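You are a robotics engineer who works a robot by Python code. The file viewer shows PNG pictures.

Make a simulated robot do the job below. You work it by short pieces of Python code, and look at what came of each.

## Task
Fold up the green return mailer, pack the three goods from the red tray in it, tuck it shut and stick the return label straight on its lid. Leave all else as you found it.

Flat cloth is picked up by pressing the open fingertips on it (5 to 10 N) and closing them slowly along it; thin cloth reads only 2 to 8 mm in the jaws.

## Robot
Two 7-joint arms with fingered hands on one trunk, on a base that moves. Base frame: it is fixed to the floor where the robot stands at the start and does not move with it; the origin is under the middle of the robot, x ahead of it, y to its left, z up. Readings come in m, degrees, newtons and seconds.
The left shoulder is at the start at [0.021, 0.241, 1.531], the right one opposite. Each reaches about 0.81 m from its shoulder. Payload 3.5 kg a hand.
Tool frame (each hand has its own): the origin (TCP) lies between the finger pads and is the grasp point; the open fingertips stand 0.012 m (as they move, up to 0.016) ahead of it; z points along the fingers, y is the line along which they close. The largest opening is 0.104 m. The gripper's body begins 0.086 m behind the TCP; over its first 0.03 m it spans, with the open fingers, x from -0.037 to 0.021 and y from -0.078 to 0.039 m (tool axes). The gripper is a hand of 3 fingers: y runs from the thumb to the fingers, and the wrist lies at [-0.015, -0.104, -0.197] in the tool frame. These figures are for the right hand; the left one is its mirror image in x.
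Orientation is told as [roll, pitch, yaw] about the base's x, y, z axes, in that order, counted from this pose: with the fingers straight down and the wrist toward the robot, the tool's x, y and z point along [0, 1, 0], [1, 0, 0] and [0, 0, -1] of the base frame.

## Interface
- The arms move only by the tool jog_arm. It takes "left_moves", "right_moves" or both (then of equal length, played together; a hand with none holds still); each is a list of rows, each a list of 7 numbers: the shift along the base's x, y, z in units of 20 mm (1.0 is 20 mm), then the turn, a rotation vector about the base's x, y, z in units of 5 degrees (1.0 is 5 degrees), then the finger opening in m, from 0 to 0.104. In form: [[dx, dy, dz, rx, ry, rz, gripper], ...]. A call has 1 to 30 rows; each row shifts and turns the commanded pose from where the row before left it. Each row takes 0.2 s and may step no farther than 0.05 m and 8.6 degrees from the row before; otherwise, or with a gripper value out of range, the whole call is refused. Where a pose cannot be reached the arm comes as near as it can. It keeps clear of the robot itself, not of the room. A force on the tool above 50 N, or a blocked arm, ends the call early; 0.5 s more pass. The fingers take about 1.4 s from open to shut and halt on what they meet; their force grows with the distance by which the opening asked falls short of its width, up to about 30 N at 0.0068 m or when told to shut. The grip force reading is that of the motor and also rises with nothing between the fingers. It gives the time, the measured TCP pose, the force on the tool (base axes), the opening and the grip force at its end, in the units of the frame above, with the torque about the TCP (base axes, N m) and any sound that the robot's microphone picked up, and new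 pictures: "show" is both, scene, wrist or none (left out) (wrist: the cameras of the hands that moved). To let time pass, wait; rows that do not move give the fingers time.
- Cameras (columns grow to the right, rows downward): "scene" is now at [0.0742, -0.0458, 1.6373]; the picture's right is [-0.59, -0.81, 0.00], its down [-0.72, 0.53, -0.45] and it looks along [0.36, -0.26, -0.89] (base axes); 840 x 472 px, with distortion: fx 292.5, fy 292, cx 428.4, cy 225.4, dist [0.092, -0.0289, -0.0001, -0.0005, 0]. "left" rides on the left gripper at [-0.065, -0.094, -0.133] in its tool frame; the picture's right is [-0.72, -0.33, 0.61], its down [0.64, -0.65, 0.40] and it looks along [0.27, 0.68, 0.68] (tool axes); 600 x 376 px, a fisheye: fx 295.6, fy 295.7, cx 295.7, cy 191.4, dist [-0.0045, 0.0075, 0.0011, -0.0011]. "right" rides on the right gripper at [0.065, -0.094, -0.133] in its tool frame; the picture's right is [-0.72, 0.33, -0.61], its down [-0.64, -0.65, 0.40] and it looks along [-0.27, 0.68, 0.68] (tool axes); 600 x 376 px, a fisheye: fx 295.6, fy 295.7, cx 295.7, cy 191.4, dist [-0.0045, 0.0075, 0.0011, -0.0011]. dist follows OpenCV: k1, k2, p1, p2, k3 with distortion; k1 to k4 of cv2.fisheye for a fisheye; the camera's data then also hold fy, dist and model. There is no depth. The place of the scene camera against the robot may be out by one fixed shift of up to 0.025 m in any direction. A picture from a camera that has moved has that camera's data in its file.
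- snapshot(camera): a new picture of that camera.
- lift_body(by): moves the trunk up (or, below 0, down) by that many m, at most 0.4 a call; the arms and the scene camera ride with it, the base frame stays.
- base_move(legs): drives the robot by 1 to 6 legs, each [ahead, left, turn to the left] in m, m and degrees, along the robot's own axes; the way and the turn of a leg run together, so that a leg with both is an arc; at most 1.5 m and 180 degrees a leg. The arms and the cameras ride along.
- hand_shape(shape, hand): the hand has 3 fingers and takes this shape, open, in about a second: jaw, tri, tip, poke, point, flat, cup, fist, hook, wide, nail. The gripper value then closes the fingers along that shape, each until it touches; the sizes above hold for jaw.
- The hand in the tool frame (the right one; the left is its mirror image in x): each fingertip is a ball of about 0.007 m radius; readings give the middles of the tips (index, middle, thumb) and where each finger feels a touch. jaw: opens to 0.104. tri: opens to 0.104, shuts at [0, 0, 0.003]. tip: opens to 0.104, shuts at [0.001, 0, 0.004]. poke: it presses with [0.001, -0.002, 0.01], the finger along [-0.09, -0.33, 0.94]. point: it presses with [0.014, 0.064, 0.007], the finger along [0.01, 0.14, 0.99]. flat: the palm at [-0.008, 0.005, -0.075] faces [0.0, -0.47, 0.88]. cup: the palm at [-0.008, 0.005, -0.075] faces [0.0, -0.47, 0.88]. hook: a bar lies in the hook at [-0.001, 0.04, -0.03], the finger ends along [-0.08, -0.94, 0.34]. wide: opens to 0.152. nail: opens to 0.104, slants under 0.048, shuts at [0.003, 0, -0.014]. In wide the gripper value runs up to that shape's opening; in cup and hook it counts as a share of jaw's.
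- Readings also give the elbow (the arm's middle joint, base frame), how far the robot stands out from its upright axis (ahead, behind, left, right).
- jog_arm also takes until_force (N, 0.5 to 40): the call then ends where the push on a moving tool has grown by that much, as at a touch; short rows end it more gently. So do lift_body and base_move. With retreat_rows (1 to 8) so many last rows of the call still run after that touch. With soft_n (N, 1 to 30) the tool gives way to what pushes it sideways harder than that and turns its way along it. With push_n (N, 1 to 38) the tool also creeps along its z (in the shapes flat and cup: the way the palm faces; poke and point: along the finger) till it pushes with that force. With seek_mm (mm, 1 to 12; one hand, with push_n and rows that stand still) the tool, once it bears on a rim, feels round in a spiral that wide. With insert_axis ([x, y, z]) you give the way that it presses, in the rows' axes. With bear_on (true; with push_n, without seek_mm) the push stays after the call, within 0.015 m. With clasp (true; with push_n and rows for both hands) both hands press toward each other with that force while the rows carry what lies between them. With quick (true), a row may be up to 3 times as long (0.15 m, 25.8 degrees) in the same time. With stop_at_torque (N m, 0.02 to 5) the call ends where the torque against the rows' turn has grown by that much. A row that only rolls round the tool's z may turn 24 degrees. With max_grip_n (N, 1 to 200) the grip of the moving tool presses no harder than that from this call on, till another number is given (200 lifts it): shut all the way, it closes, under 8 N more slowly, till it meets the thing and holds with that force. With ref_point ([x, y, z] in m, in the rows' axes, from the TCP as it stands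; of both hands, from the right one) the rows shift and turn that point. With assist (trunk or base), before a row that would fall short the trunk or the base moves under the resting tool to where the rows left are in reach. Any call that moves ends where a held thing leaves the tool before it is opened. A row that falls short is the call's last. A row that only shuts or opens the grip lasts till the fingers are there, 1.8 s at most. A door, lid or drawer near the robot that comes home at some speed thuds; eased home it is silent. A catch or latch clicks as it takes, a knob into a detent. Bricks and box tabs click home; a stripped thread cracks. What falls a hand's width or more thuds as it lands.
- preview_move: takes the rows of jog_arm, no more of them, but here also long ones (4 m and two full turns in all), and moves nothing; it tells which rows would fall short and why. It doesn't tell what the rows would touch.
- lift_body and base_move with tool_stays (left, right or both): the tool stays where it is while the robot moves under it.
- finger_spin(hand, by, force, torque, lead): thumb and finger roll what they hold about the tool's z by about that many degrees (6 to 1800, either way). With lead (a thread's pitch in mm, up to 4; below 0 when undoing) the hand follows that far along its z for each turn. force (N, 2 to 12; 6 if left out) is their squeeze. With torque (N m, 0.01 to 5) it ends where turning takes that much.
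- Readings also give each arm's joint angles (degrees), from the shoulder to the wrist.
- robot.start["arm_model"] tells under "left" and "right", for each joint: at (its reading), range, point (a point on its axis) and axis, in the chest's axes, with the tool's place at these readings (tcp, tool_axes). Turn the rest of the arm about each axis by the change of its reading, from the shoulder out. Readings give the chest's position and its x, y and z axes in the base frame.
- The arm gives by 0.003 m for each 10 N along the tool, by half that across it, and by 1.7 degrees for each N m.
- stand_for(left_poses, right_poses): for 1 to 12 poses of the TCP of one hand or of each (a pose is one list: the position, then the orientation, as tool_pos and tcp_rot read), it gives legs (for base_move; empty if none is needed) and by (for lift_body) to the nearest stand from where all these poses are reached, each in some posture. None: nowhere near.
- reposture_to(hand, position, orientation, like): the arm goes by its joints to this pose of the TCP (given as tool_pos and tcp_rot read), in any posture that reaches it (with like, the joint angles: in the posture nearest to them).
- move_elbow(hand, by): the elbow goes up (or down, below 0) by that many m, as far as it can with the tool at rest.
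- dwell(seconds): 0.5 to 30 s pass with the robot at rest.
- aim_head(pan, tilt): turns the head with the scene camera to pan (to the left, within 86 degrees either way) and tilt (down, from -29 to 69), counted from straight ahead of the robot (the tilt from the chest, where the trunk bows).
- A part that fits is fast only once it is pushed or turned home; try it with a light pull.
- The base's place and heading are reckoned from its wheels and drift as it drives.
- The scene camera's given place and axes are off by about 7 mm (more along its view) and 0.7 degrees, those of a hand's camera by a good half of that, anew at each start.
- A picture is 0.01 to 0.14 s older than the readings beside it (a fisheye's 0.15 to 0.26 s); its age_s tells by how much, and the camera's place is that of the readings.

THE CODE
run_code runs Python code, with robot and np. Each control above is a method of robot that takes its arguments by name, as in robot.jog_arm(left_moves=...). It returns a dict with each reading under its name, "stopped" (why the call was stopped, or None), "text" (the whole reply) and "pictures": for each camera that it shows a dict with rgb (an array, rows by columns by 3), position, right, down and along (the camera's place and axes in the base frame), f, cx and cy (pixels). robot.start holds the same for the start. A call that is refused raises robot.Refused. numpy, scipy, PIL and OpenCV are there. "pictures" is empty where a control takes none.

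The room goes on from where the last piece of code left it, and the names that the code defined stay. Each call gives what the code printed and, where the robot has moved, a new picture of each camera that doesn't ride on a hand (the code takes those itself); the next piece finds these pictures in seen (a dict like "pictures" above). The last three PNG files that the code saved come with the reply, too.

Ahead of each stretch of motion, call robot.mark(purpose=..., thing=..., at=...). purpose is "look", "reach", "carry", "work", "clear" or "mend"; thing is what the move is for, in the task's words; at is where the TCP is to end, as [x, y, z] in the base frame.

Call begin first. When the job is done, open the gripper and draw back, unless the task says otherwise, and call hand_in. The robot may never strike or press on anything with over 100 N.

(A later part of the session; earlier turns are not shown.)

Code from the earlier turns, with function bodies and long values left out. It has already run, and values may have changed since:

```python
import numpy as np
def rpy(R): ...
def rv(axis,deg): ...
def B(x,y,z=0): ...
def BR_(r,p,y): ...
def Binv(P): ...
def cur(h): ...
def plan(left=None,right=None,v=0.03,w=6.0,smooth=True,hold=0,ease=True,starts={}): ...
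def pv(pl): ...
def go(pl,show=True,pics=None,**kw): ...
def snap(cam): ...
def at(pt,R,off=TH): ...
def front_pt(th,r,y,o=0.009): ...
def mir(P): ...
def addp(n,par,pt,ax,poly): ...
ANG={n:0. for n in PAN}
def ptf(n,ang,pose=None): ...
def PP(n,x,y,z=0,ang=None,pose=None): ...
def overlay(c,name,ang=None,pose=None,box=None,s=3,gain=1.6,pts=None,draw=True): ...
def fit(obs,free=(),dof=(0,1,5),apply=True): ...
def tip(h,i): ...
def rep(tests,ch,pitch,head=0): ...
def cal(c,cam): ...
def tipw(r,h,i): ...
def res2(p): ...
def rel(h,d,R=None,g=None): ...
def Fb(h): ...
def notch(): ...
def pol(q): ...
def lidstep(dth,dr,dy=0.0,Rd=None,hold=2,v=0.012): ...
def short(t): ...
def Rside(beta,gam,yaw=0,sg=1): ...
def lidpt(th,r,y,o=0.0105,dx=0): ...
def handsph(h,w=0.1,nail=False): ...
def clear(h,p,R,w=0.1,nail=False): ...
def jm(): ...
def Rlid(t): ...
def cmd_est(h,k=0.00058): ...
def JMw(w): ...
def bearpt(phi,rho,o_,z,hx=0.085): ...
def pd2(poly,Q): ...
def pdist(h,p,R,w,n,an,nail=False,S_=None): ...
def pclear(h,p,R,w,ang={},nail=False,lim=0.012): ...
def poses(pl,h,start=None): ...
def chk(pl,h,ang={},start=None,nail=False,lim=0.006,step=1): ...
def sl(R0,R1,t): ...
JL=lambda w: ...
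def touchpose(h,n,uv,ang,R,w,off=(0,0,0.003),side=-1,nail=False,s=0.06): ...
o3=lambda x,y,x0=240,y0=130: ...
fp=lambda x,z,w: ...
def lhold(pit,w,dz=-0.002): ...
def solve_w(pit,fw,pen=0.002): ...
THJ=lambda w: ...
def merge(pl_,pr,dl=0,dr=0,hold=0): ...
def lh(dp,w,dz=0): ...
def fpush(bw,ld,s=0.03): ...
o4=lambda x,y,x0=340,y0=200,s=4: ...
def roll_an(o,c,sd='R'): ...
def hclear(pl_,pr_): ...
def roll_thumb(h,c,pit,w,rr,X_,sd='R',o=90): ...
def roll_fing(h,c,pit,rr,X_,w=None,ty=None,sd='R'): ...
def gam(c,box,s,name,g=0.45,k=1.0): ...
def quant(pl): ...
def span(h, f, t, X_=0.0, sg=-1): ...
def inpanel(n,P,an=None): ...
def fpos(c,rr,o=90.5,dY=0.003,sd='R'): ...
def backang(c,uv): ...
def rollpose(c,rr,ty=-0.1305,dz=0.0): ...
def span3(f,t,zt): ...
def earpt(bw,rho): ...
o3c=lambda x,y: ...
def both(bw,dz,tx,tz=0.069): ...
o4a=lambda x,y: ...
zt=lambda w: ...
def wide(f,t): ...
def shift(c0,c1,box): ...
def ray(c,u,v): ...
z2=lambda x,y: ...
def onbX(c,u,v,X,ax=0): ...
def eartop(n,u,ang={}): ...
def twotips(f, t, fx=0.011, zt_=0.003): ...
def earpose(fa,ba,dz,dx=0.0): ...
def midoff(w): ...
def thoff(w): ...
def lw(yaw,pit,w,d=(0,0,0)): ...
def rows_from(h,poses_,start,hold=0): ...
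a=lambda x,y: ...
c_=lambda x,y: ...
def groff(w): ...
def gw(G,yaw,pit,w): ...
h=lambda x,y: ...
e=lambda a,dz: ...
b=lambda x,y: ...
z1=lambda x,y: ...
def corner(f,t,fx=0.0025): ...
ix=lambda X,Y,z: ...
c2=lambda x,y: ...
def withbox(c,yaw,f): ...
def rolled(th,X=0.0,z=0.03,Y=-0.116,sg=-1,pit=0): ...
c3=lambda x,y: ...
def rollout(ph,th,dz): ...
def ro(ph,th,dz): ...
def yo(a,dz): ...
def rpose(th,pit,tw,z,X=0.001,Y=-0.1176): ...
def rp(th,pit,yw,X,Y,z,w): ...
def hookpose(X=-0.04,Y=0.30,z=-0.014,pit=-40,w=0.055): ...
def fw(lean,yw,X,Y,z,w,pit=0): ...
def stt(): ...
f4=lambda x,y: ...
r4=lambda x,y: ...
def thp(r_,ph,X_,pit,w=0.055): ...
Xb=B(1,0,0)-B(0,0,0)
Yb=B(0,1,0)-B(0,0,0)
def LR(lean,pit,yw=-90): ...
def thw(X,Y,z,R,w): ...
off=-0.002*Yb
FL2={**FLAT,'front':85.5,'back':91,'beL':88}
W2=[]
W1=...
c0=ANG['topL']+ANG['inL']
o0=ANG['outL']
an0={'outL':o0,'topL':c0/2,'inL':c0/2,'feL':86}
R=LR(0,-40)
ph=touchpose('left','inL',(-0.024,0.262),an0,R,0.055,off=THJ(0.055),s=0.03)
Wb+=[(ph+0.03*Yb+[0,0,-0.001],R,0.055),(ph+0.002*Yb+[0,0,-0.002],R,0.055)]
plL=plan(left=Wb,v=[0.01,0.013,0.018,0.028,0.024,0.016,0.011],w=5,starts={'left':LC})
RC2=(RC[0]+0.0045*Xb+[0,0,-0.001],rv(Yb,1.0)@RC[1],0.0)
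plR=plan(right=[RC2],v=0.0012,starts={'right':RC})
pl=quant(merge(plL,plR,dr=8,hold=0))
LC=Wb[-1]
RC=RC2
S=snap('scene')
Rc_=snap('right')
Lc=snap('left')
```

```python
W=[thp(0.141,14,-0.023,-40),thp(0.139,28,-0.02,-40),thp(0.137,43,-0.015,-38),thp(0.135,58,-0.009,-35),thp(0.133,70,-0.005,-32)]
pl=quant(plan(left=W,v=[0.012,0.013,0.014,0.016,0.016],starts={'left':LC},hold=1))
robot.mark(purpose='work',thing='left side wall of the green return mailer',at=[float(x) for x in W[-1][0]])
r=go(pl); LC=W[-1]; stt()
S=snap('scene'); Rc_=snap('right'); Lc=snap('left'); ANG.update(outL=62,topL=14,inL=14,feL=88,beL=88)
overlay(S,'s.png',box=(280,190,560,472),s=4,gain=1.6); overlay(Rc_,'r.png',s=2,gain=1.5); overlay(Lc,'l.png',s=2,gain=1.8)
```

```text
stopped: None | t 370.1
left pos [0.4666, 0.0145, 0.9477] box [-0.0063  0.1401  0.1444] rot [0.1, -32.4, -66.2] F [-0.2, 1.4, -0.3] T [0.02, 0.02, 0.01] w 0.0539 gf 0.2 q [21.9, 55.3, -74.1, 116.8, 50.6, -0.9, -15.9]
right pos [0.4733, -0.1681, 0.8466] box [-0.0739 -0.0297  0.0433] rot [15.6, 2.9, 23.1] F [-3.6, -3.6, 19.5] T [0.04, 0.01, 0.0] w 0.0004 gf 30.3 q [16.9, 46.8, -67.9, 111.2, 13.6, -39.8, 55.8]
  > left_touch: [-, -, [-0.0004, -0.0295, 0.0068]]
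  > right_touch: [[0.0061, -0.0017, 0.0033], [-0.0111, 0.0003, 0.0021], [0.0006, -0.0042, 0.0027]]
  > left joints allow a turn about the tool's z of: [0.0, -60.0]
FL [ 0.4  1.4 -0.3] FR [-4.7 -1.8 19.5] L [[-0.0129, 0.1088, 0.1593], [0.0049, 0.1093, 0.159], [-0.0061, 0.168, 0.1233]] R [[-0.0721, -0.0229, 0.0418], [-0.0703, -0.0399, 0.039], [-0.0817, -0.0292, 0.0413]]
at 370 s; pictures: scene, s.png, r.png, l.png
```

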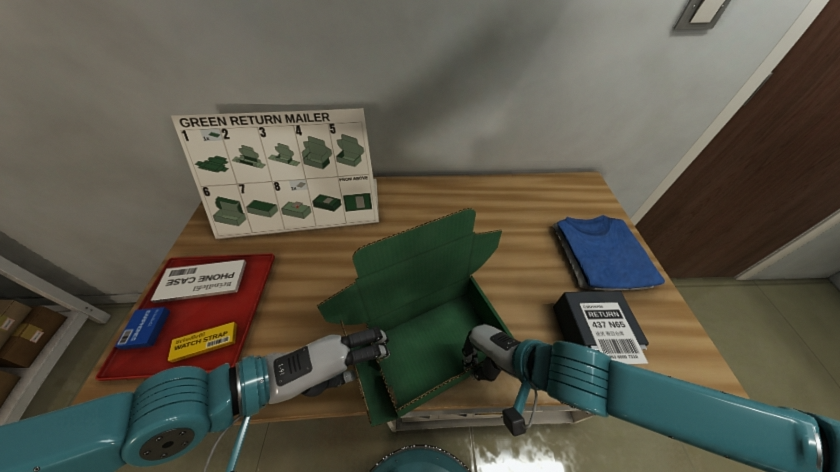

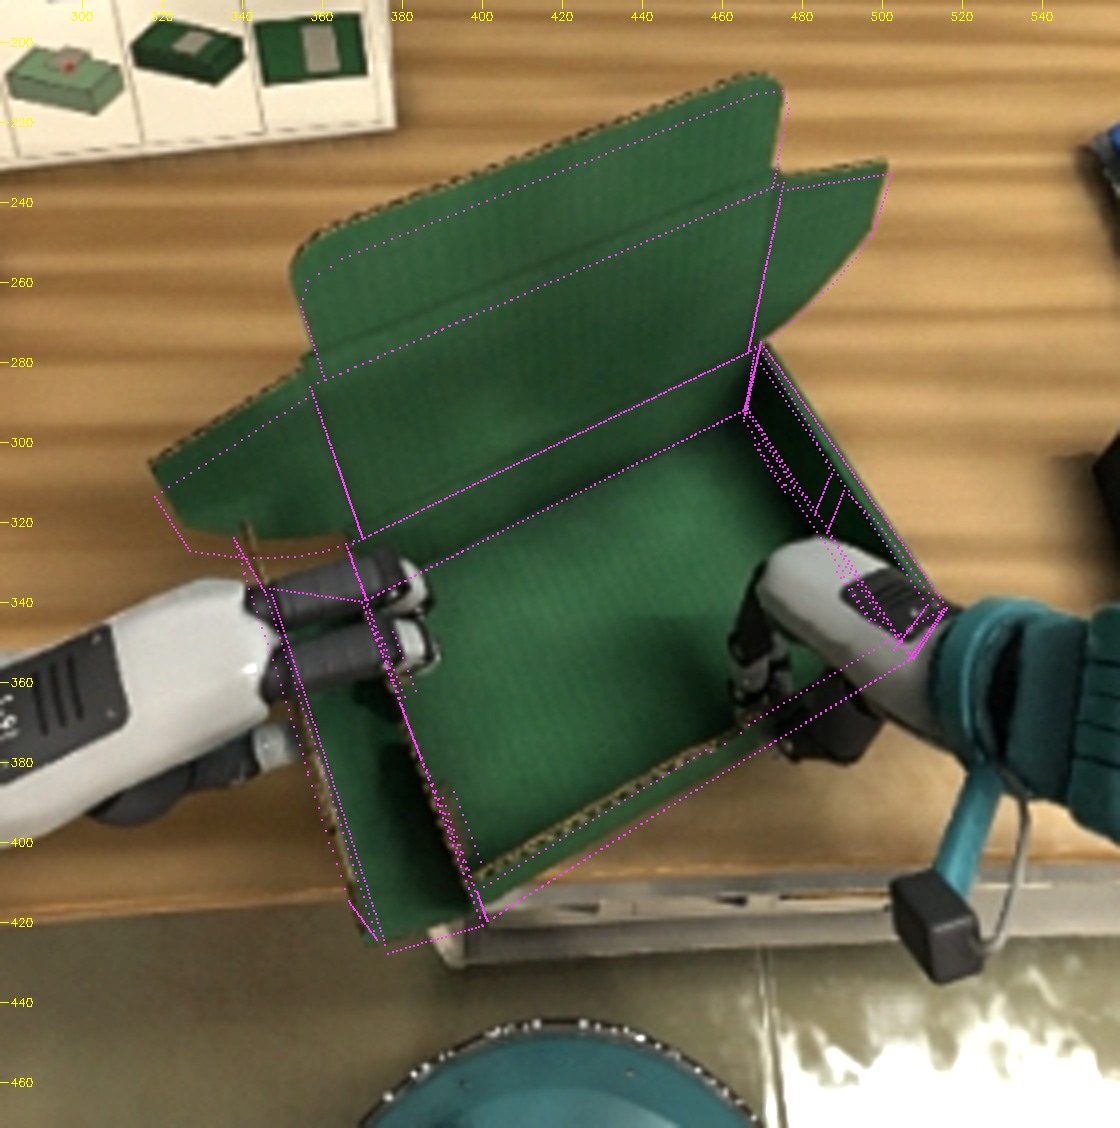

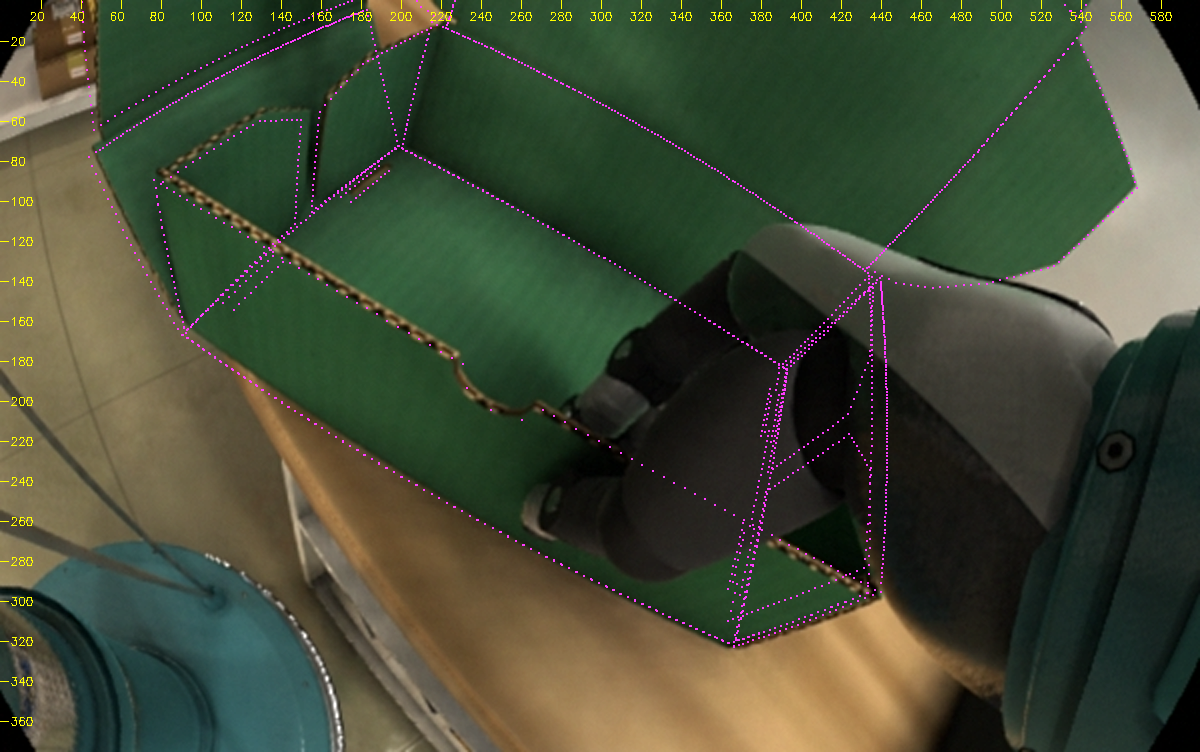

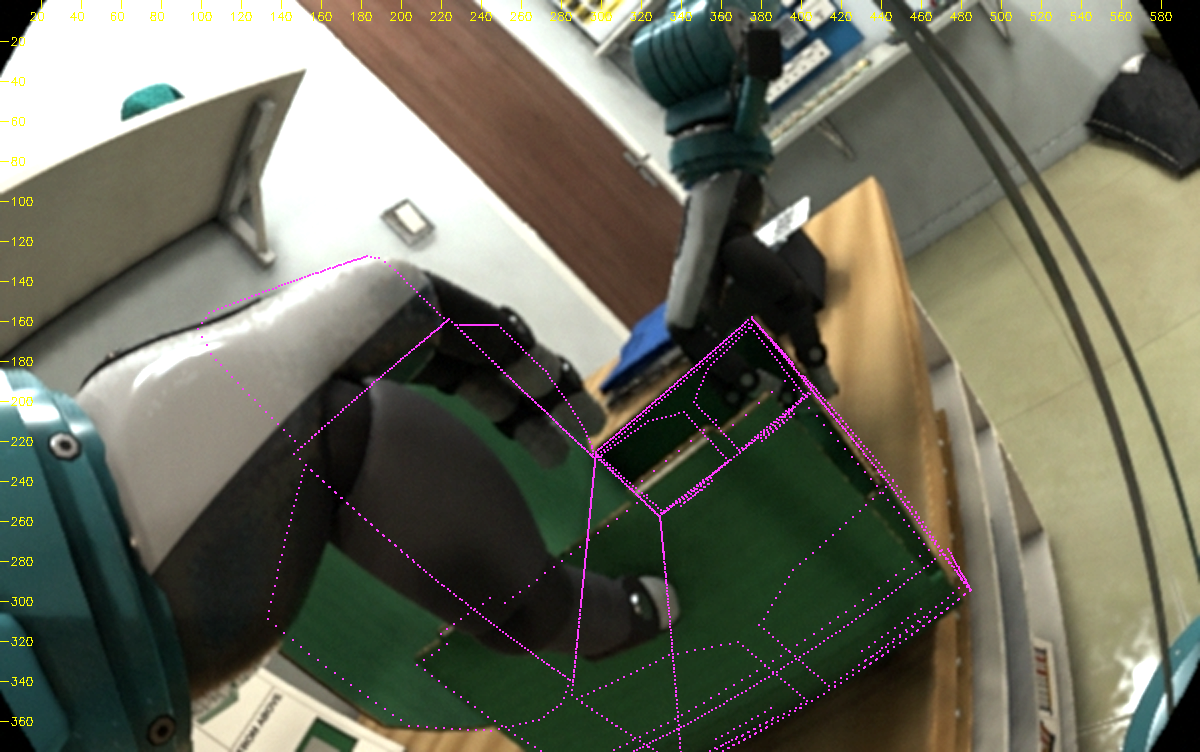

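```python
f4=lambda x,y:(x/4+280-0.5,y/4+190-0.5); r2=lambda x,y:(x/2-0.5,y/2-0.5)
obs=[(S,'ibL',*f4(246,523)),(S,'ofL',*f4(378,946)),(S,'ftL',*f4(149,463)),(S,'ftR',*f4(887,160)),(S,'lfR',*f4(782,172)),(S,'fwL',*f4(470,880)),(S,'obR',*f4(766,340)),
(Rc_,'ofL',*r2(98,153)),(Rc_,'fwL',*r2(160,173)),(Rc_,'efL',*r2(310,109)),(Rc_,'ebL',*r2(327,97)),(Rc_,'bwL',*r2(438,22)),(Rc_,'FR',*r2(733,646)),(Rc_,'ofR',*r2(881,598)),(Rc_,'ftR',*r2(1135,186)),(Rc_,'FL',*r2(185,328)),(Rc_,'sbL',*r2(363,180)),(Lc,'ofL',*r2(968,588)),(Lc,'ifL',*r2(795,376)),(Lc,'ibL',*r2(412,655))]
pose,an=fit(obs,free=['front','back','feL','beL','outL','inL'],dof=(0,1,2,3,4,5),apply=False)
pose,an=fit(obs,free=['front','back','feL','beL','outL','inL'],dof=(0,1,5),apply=True)
print(inpanel('inL',tip('left',2))); stt()
overlay(Rc_,'r.png',box=(0,0,300,200),s=4,gain=1.8)
```

```text
pose [ 0.0007 -0.0005  0.0011  0.3796 -0.7074 -0.5803] {'front': np.float64(91.1), 'back': np.float64(88.4), 'feL': np.float64(88.9), 'beL': np.float64(87.4), 'outL': np.float64(57.9), 'inL': np.float64(24.6)}
res [[-0.2, 2.0], [-0.6, 2.6], [1.1, 1.7], [0.8, 0.5], [-0.4, -1.2], [1.2, 0.9], [-0.3, 0.4], [-6.3, 0.3], [0.1, -0.1], [-0.5, 4.6], [0.1, -0.3], [1.8, -3.1], [-0.5, 0.1], [-1.2, -0.7], [0.6, -0.6], [-0.1, 0.4], [3.4, -0.9], [-8.0, -12.4], [-5.1, 3.7], [4.5, 0.0]]
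pose [ 0.0005 -0.0007  0.      0.      0.     -0.9998] {'front': np.float64(90.4), 'back': np.float64(88.5), 'feL': np.float64(88.7), 'beL': np.float64(86.4), 'outL': np.float64(59.5), 'inL': np.float64(23.2)}
res [[0.9, 0.5], [-0.3, 0.9], [1.0, 1.1], [0.4, 0.8], [-1.1, -1.0], [0.5, 0.9], [-0.2, 0.7], [-3.5, -0.4], [0.2, 0.0], [-0.5, 5.1], [-0.4, 0.8], [2.0, -0.7], [-0.8, 1.1], [-1.4, -1.2], [-0.5, -0.5], [0.3, 0.4], [3.8, 0.9], [-10.9, -11.7], [-9.7, 6.4], [5.3, 0.9]]
{'c': array([ 0.5296, -0.1116,  0.8033]), 'yaw': np.float64(22.835935469661244)}
[-0.0095  0.2548 -0.0113]
FL [ 0.4  1.4 -0.3] FR [-4.7 -1.9 19.5] L [[-0.0152, 0.1093, 0.1593], [0.0026, 0.1101, 0.159], [-0.0095, 0.1686, 0.1233]] R [[-0.0722, -0.0234, 0.0418], [-0.07, -0.0404, 0.039], [-0.0817, -0.0299, 0.0413]]
at 370 s; pictures: r.png
```

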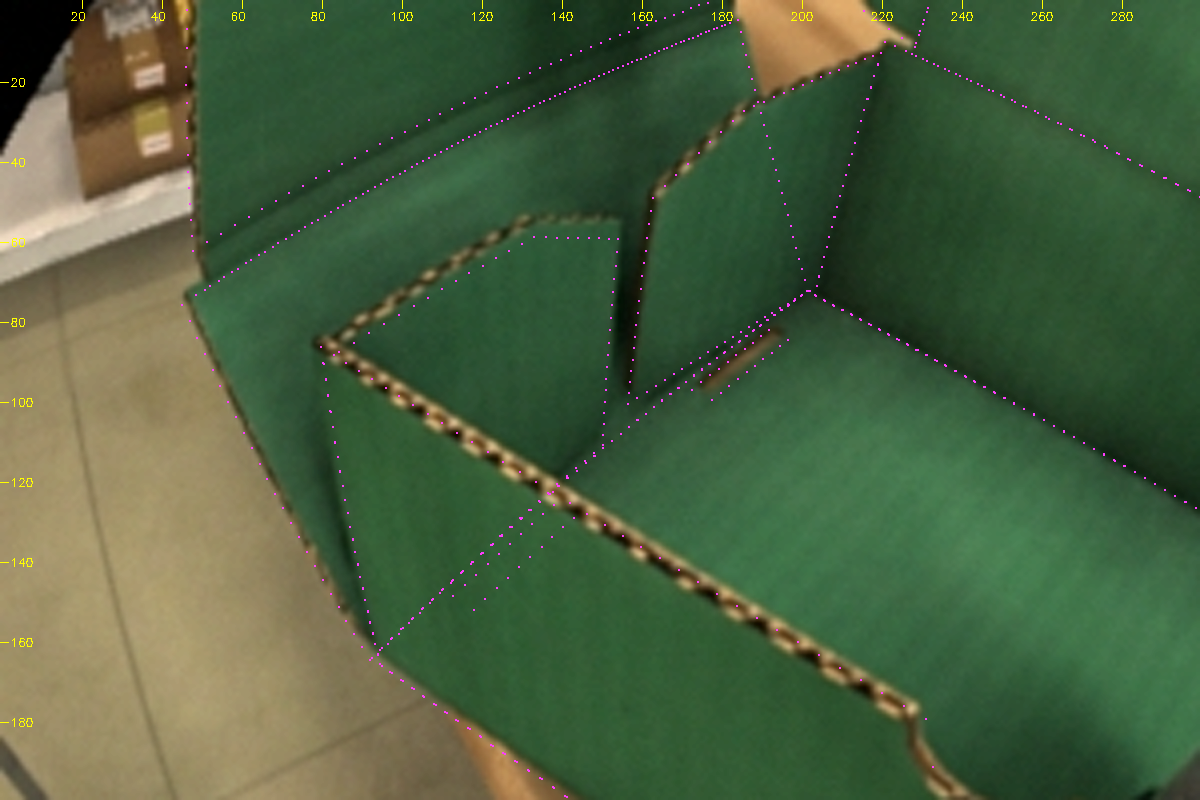

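```python
Xb=B(1,0,0)-B(0,0,0); Yb=B(0,1,0)-B(0,0,0); off=-0.002*Yb
W=[]
for o,c,pit,w,rr,X_ in [(75,33,-30,0.055,0.0485,-0.007),(87,38,-28,0.055,0.0485,-0.005),(90,54,-27,0.052,0.0485,-0.004),(90,70,-25,0.044,0.048,-0.004),(90,82,-20,0.022,0.047,-0.004),(90,90,-10,0.004,0.046,-0.004)]:
    p,R,w=roll_thumb('left',c,pit,w,rr,X_,'L',o); W.append((p+off,R,w))
    print(o,c,np.round(Binv(p),3),np.round(Binv(p+R@THJ(w)),3),pclear('left',p,R,w,roll_an(o,c,'L')),hclear(W[-1],(*cur('right'),0.0)))
pl=quant(plan(left=W,v=[0.014,0.014,0.012,0.01,0.007,0.006],w=5,starts={'left':LC},hold=1)); pv(pl)
robot.mark(purpose='work',thing='left inner wall of the green return mailer',at=[float(x) for x in W[-1][0]])
r=go(pl); LC=W[-1]; stt()
S=snap('scene'); Rc_=snap('right'); Lc=snap('left'); ANG.update(roll_an(90,90,'L'))
overlay(S,'s.png',box=(300,230,520,440),s=5,gain=1.6); overlay(Rc_,'r.png',s=2,gain=1.5); overlay(Lc,'l.png',s=2,gain=1.8)
```

```text
75 33 [-0.007  0.107  0.151] [-0.007  0.136  0.132] {'inL': (-0.0, 40)} 0.111
87 38 [-0.005  0.075  0.148] [-0.005  0.104  0.13 ] {'inL': (-0.0, 40)} 0.08
90 54 [-0.004  0.057  0.138] [-0.004  0.085  0.121] {'inL': (-0.0, 40)} 0.062
90 70 [-0.004  0.05   0.124] [-0.004  0.076  0.11 ] {'inL': (0.0, 40)} 0.055
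90 82 [-0.004  0.055  0.108] [-0.004  0.071  0.1  ] {'inL': (0.0, 40)} 0.066
90 90 [-0.004  0.062  0.097] [-0.004  0.07   0.093] {'inL': (0.0, 40)} 0.067
15 rows: every row is in reach
left fingertips at the last pose, as now bent (base frame): [[0.509, -0.092, 0.901], [0.525, -0.085, 0.901], [0.488, -0.027, 0.89]]
stopped: None | t 373.7
left pos [0.5019, -0.0578, 0.8986] box [-0.0047  0.0603  0.0953] rot [-0.1, -9.9, -67.3] F [0.1, 0.3, 0.0] T [0.02, -0.02, 0.0] w 0.0052 gf 0.1 q [22.8, 29.1, -63.2, 106.6, 36.8, -43.1, -7.5]
right pos [0.4734, -0.168, 0.8465] box [-0.0737 -0.0302  0.0432] rot [15.6, 2.9, 23.1] F [-3.6, -3.3, 19.5] T [0.01, 0.04, -0.02] w 0.0004 gf 30.2 q [16.9, 46.8, -67.9, 111.3, 13.6, -39.9, 55.9]
  > right_touch: [[0.0057, -0.0011, 0.0031], [-0.0109, -0.0003, 0.0018], [0.0004, -0.0032, 0.0024]]
  > left joints allow a turn about the tool's z of: [230.0, -60.0]
FL [0.2 0.2 0. ] FR [-4.6 -1.6 19.5] L [[-0.0113, 0.0522, 0.0933], [0.0064, 0.0514, 0.0931], [-0.0053, 0.0633, 0.0943]] R [[-0.072, -0.0233, 0.0417], [-0.0699, -0.0403, 0.0389], [-0.082, -0.0283, 0.0414]]
at 374 s; pictures: scene, s.png, r.png, l.png
```

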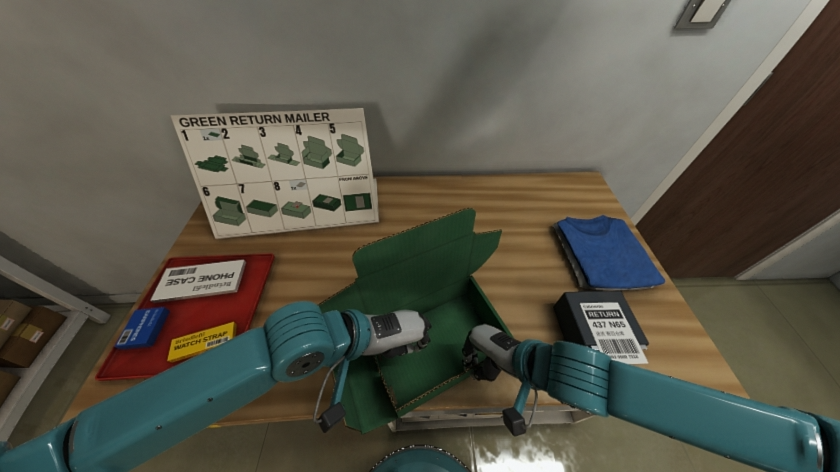

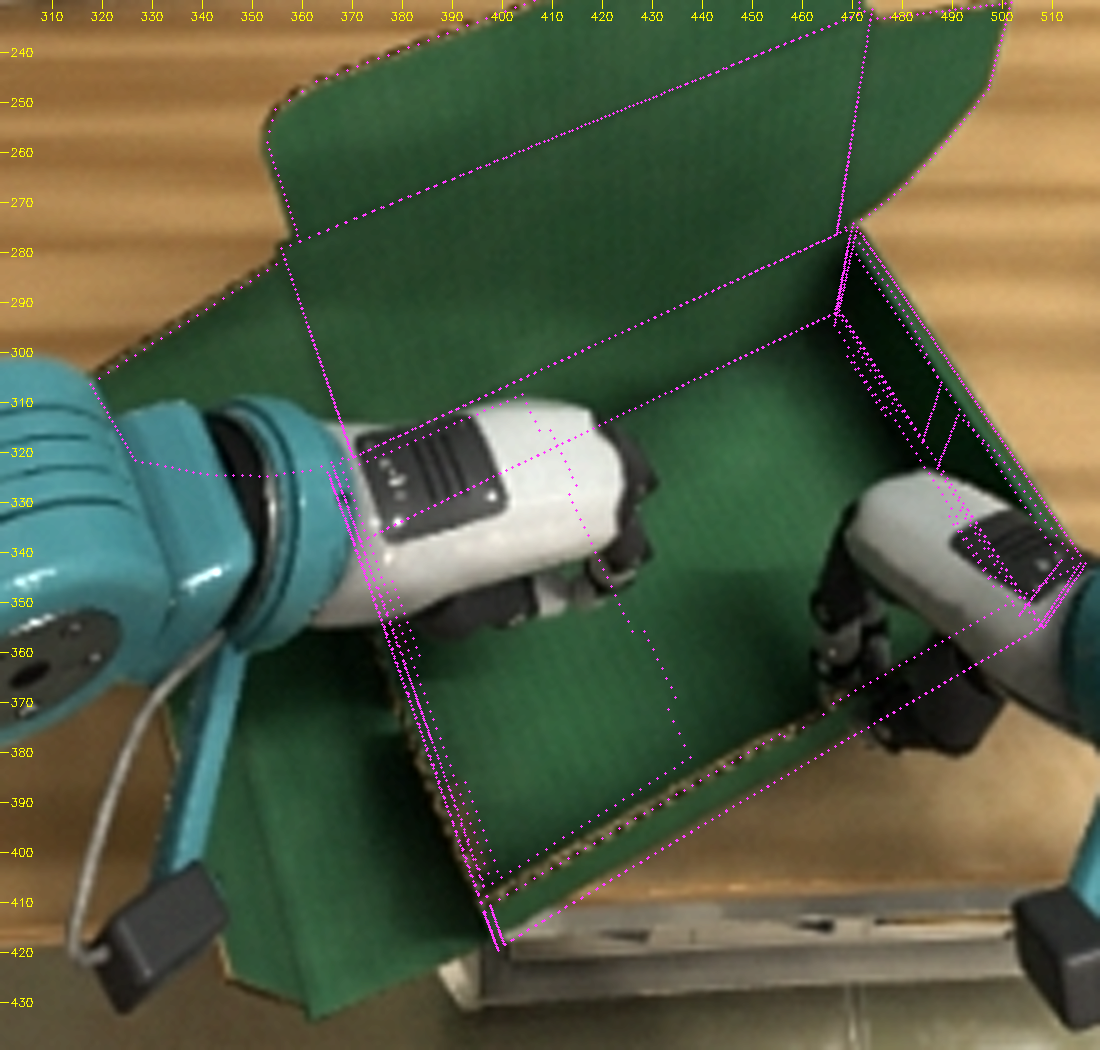

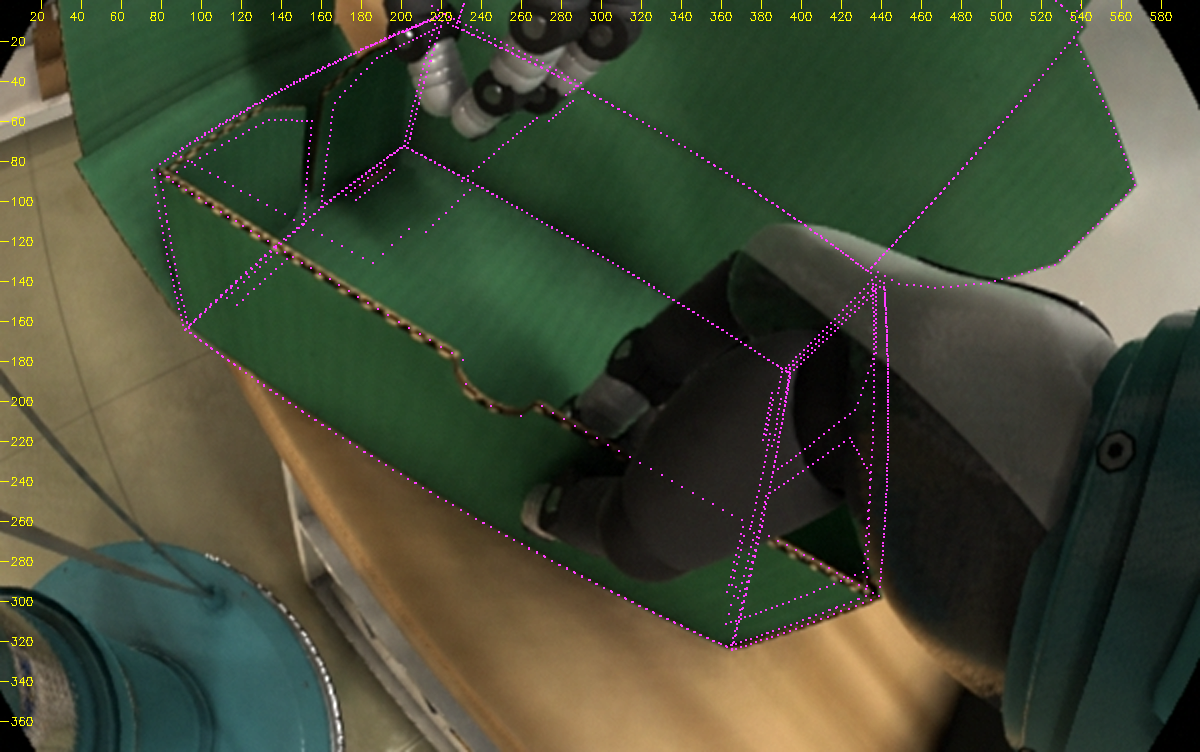

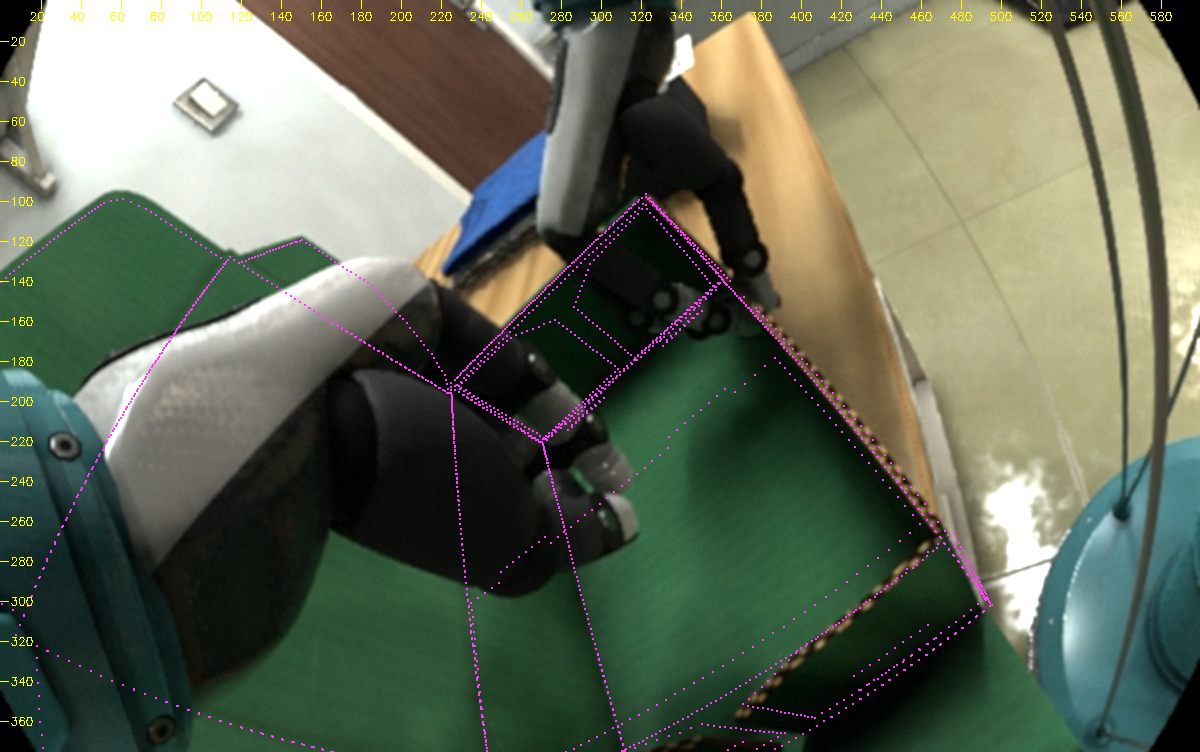

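```python
ANG.update(outL=42,topL=18,inL=18,feL=86,beL=86)
f5=lambda x,y:(x/5+300-0.5,y/5+230-0.5)
obs=[(S,'ifL',*f5(226,979)),(S,'ofL',*f5(312,1020)),(Rc_,'ofL',*r2(76,163)),(Rc_,'obL',*r2(349,40)),(Rc_,'efL',*r2(305,107))]
fit(obs,free=['outL','inL','feL'],dof=())
c0=ANG['topL']+ANG['inL']; o0=ANG['outL']; ANG.update(topL=c0/2,inL=c0/2); print(o0,c0,np.round(Binv(PP('inL',0,0.284)),3))
overlay(Rc_,'r.png',box=(0,0,300,200),s=4,gain=1.8)
def fL(o,c,rr):
    Rp,t=ptf('inL',{**ANG,**roll_an(o,c,'L')}); q_=Binv(t+Rp@np.array([0,0.2065+rr,-0.0092])); return np.array([q_[1]-0.002,q_[2]])
def spanL(f,t,X_=-0.003): return span('left',f,t,X_,1)
def fpit(f,pit,w): 
    L_=w+0.014; return spanL(f,(f[0]+L_*np.cos(np.radians(pit)),f[1]+L_*np.sin(np.radians(pit))-0.0017))
TY=0.1292
seq=[(o0,c0,fpit(fL(o0,c0,0.055),-54,0.066)),(60,42,fpit(fL(60,42,0.055),-54,0.066)),(77,50,fpit(fL(77,50,0.055),-53,0.066)),(90,58,spanL(fL(90,58,0.055),(TY+0.001,0.055))),(90,80,spanL(fL(90,80,0.055),(TY,0.052))),(90,100,spanL(fL(90,100,0.055),(TY,0.047))),(90,125,spanL(fL(90,125,0.054),(TY,0.04))),(90,150,spanL(fL(90,150,0.053),(TY,0.033))),(90,170,spanL(fL(90,170,0.052),(TY,0.029))),(90,179,spanL(fL(90,179,0.051),(TY,0.028)))]
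for o,c,(p,R,w) in seq:
    print(round(o),round(c),np.round(Binv(p),3),np.round(rpy(R),0),round(w,4),'f',np.round(Binv(p+R@(JMw(w)*[-1,1,1]))[1:],3),'t',np.round(Binv(p+R@THJ(w))[1:],3),pclear('left',p-off,R,w,roll_an(o,c,'L'),lim=0.006),hclear((p,R,w),(*cur('right'),0.0)))
```

```text
pose [0. 0. 0. 0. 0. 0.] {'outL': np.float64(45.8), 'inL': np.float64(17.0), 'feL': np.float64(86.8)}
res [[0.6, 1.5], [3.7, -0.1], [-0.2, 0.1], [-2.9, -10.0], [-0.5, 5.0]]
{'c': array([ 0.5296, -0.1116,  0.8033]), 'yaw': np.float64(22.835935469661244)}
45.84160054088368 34.97743705951545 [0.    0.191 0.139]
46 35 [-0.006  0.221  0.084] [  0. -55. -67.] 0.0674 f [0.195 0.115] t [0.242 0.049] {'inL': (0.0002, 50)} 0.218
60 42 [-0.006  0.183  0.099] [  0. -55. -67.] 0.0674 f [0.157 0.13 ] t [0.205 0.064] {'inL': (0.0003, 50)} 0.185
77 50 [-0.006  0.136  0.101] [  0. -54. -67.] 0.0674 f [0.11  0.132] t [0.158 0.067] {'inL': (0.0004, 50)} 0.139
90 58 [-0.006  0.105  0.09 ] [ -0. -50. -67.] 0.0726 f [0.074 0.121] t [0.131 0.055] {'feL': (0.0032, 40), 'outL': (0.0007, 40), 'inL': (0.0004, 50)} 0.104
90 80 [-0.006  0.098  0.079] [  0. -38. -67.] 0.0696 f [0.062 0.102] t [0.129 0.052] {'feL': (0.0019, 40), 'outL': (-0.0006, 40), 'inL': (0.0003, 50)} 0.088
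90 100 [-0.006  0.095  0.067] [ -0. -27. -67.] 0.0653 f [0.058 0.082] t [0.129 0.047] {'feL': (0.0018, 40), 'outL': (-0.0007, 40), 'inL': (0.0003, 60)} 0.082
90 125 [-0.006  0.097  0.052] [  0. -16. -67.] 0.0542 f [0.063 0.058] t [0.129 0.04 ] {'feL': (0.0017, 40), 'outL': (-0.0008, 40), 'inL': (0.0001, 50)} 0.085
90 150 [-0.006  0.104  0.038] [ -0.  -8. -67.] 0.0377 f [0.078 0.038] t [0.129 0.033] {'feL': (0.0017, 40), 'outL': (-0.0008, 40), 'inL': (-0.0, 60)} 0.088
90 170 [-0.006  0.112  0.032] [  0.  -2. -67.] 0.0213 f [0.094 0.029] t [0.129 0.029] {'feL': (0.0017, 40), 'outL': (-0.0008, 40), 'inL': (-0.0002, 60)} 0.097
90 179 [-0.006  0.116  0.03 ] [ -0.  -1. -67.] 0.0133 f [0.102 0.027] t [0.129 0.028] {'feL': (0.0018, 40), 'outL': (-0.0007, 40), 'inL': (-0.0003, 50)} 0.103
at 374 s; pictures: r.png
```

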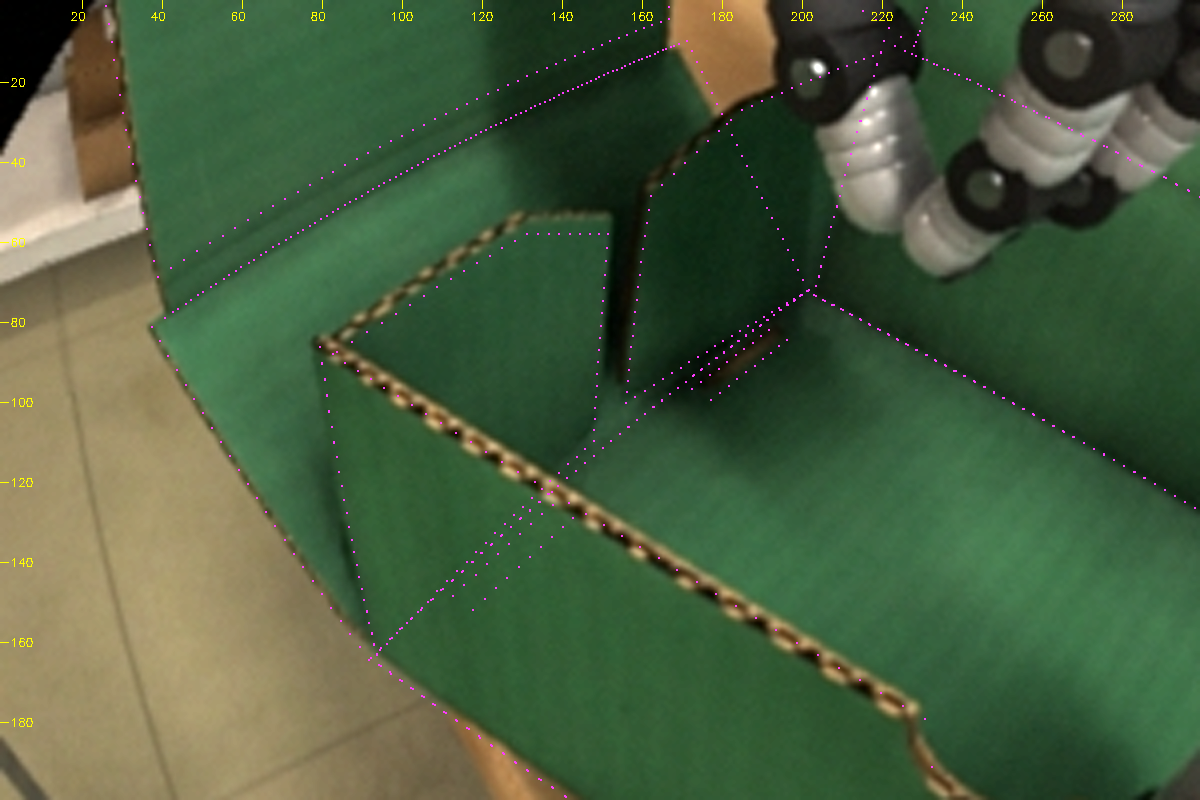

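```python
def tcpL(Y,z,pit,w,X=-0.006): return (B(X,Y,z),BR_(0,pit,-90),w)
Wa=[tcpL(0.105,0.145,-20,0.008),tcpL(0.185,0.176,-35,0.022),tcpL(0.243,0.14,-49,0.05),tcpL(0.240,0.092,-55,0.0674)]
Wp=[s_[2] for s_ in seq[:4]]; Wp[-1]=Wp[-1][:2]+(0.0715,)
pl=quant(plan(left=Wa+Wp,v=[0.024,0.026,0.022,0.018,0.011,0.013,0.014,0.01],w=5,starts={'left':LC},hold=1)); pv(pl)
for i,(p,R_,g) in enumerate(poses(pl,'left',LC)):
    if i<17: print(i,np.round(Binv(p),3),round(g,3),pclear('left',p,R_,g,lim=0.012))
```

```text
26 rows: every row is in reach
left fingertips at the last pose, as now bent (base frame): [[0.479, -0.026, 0.896], [0.495, -0.02, 0.896], [0.482, -0.016, 0.889]]
0 [-0.004  0.066  0.107] 0.008 {}
1 [-0.005  0.082  0.126] 0.008 {}
2 [-0.006  0.099  0.141] 0.008 {}
3 [-0.006  0.12   0.154] 0.011 {}
4 [-0.006  0.145  0.166] 0.015 {}
5 [-0.006  0.17   0.174] 0.019 {}
6 [-0.006  0.192  0.175] 0.025 {}
7 [-0.006  0.216  0.167] 0.034 {}
8 [-0.006  0.236  0.152] 0.043 {}
9 [-0.006  0.243  0.137] 0.051 {}
10 [-0.006  0.242  0.118] 0.058 {}
11 [-0.006  0.241  0.098] 0.064 {}
12 [-0.006  0.238  0.089] 0.067 {}
13 [-0.006  0.226  0.084] 0.067 {'inL': (0.0036, 50)}
14 [-0.006  0.215  0.085] 0.067 {'inL': (-0.007, 50)}
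15 [-0.006  0.204  0.09 ] 0.067 {'inL': (-0.0036, 48)}
16 [-0.006  0.191  0.097] 0.067 {'inL': (0.0077, 48)}
at 374 s; pictures: scene
```

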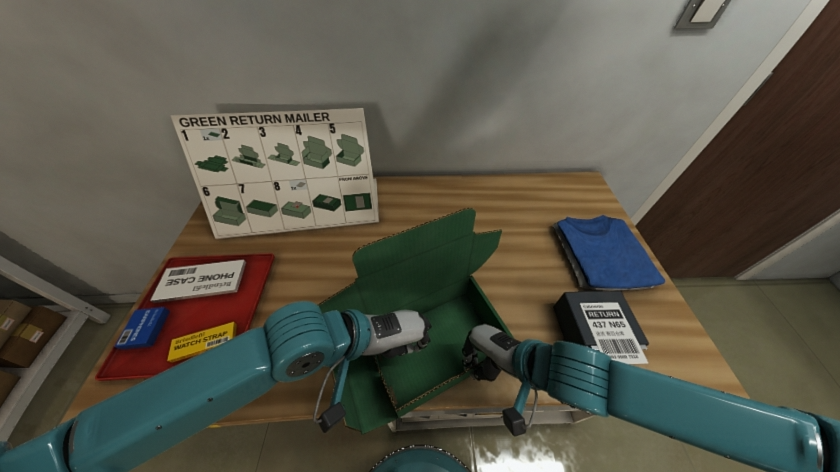

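```python
robot.mark(purpose='mend',thing='left side wall of the green return mailer',at=[float(x) for x in Wp[-1][0]])
r=go(pl,max_grip_n=12); LC=Wp[-1]; stt()
S=snap('scene'); Rc_=snap('right'); Lc=snap('left'); ANG.update(roll_an(90,58,'L'))
overlay(S,'s.png',box=(300,230,520,440),s=5,gain=1.6); overlay(Rc_,'r.png',s=2,gain=1.5); overlay(Lc,'l.png',s=2,gain=1.8)
```

```text
stopped: None | t 379.5
left pos [0.4827, -0.0162, 0.8925] box [-0.0062  0.1061  0.0892] rot [0.0, -50.5, -67.5] F [-0.3, 0.2, 1.4] T [0.03, 0.02, -0.03] w 0.0712 gf 0.0 q [35.8, 40.5, -102.1, 86.0, 45.0, 41.3, -6.4]
right pos [0.4736, -0.1679, 0.8464] box [-0.0735 -0.0301  0.0431] rot [15.5, 2.9, 23.2] F [-3.1, -2.2, 18.9] T [0.01, 0.01, -0.04] w 0.0004 gf 29.7 q [16.9, 46.8, -67.9, 111.2, 13.6, -39.8, 55.8]
  > left_touch: [-, [0.0109, 0.0433, 0.0119], [0.0, -0.0396, 0.0079]]
  > right_touch: [[0.006, -0.0011, 0.0031], [-0.0114, 0.0, 0.0018], [0.0015, -0.0039, 0.0025]]
  > left joints allow a turn about the tool's z of: [130.0, -130.0]
FL [-0.2  0.3  1.4] FR [-3.7 -0.8 18.9] L [[-0.0131, 0.0756, 0.1203], [0.0036, 0.075, 0.1201], [-0.0063, 0.1316, 0.0534]] R [[-0.0718, -0.0233, 0.0416], [-0.0696, -0.0403, 0.0388], [-0.0818, -0.0283, 0.0413]]
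at 379 s; pictures: scene, s.png, r.png, l.png
```

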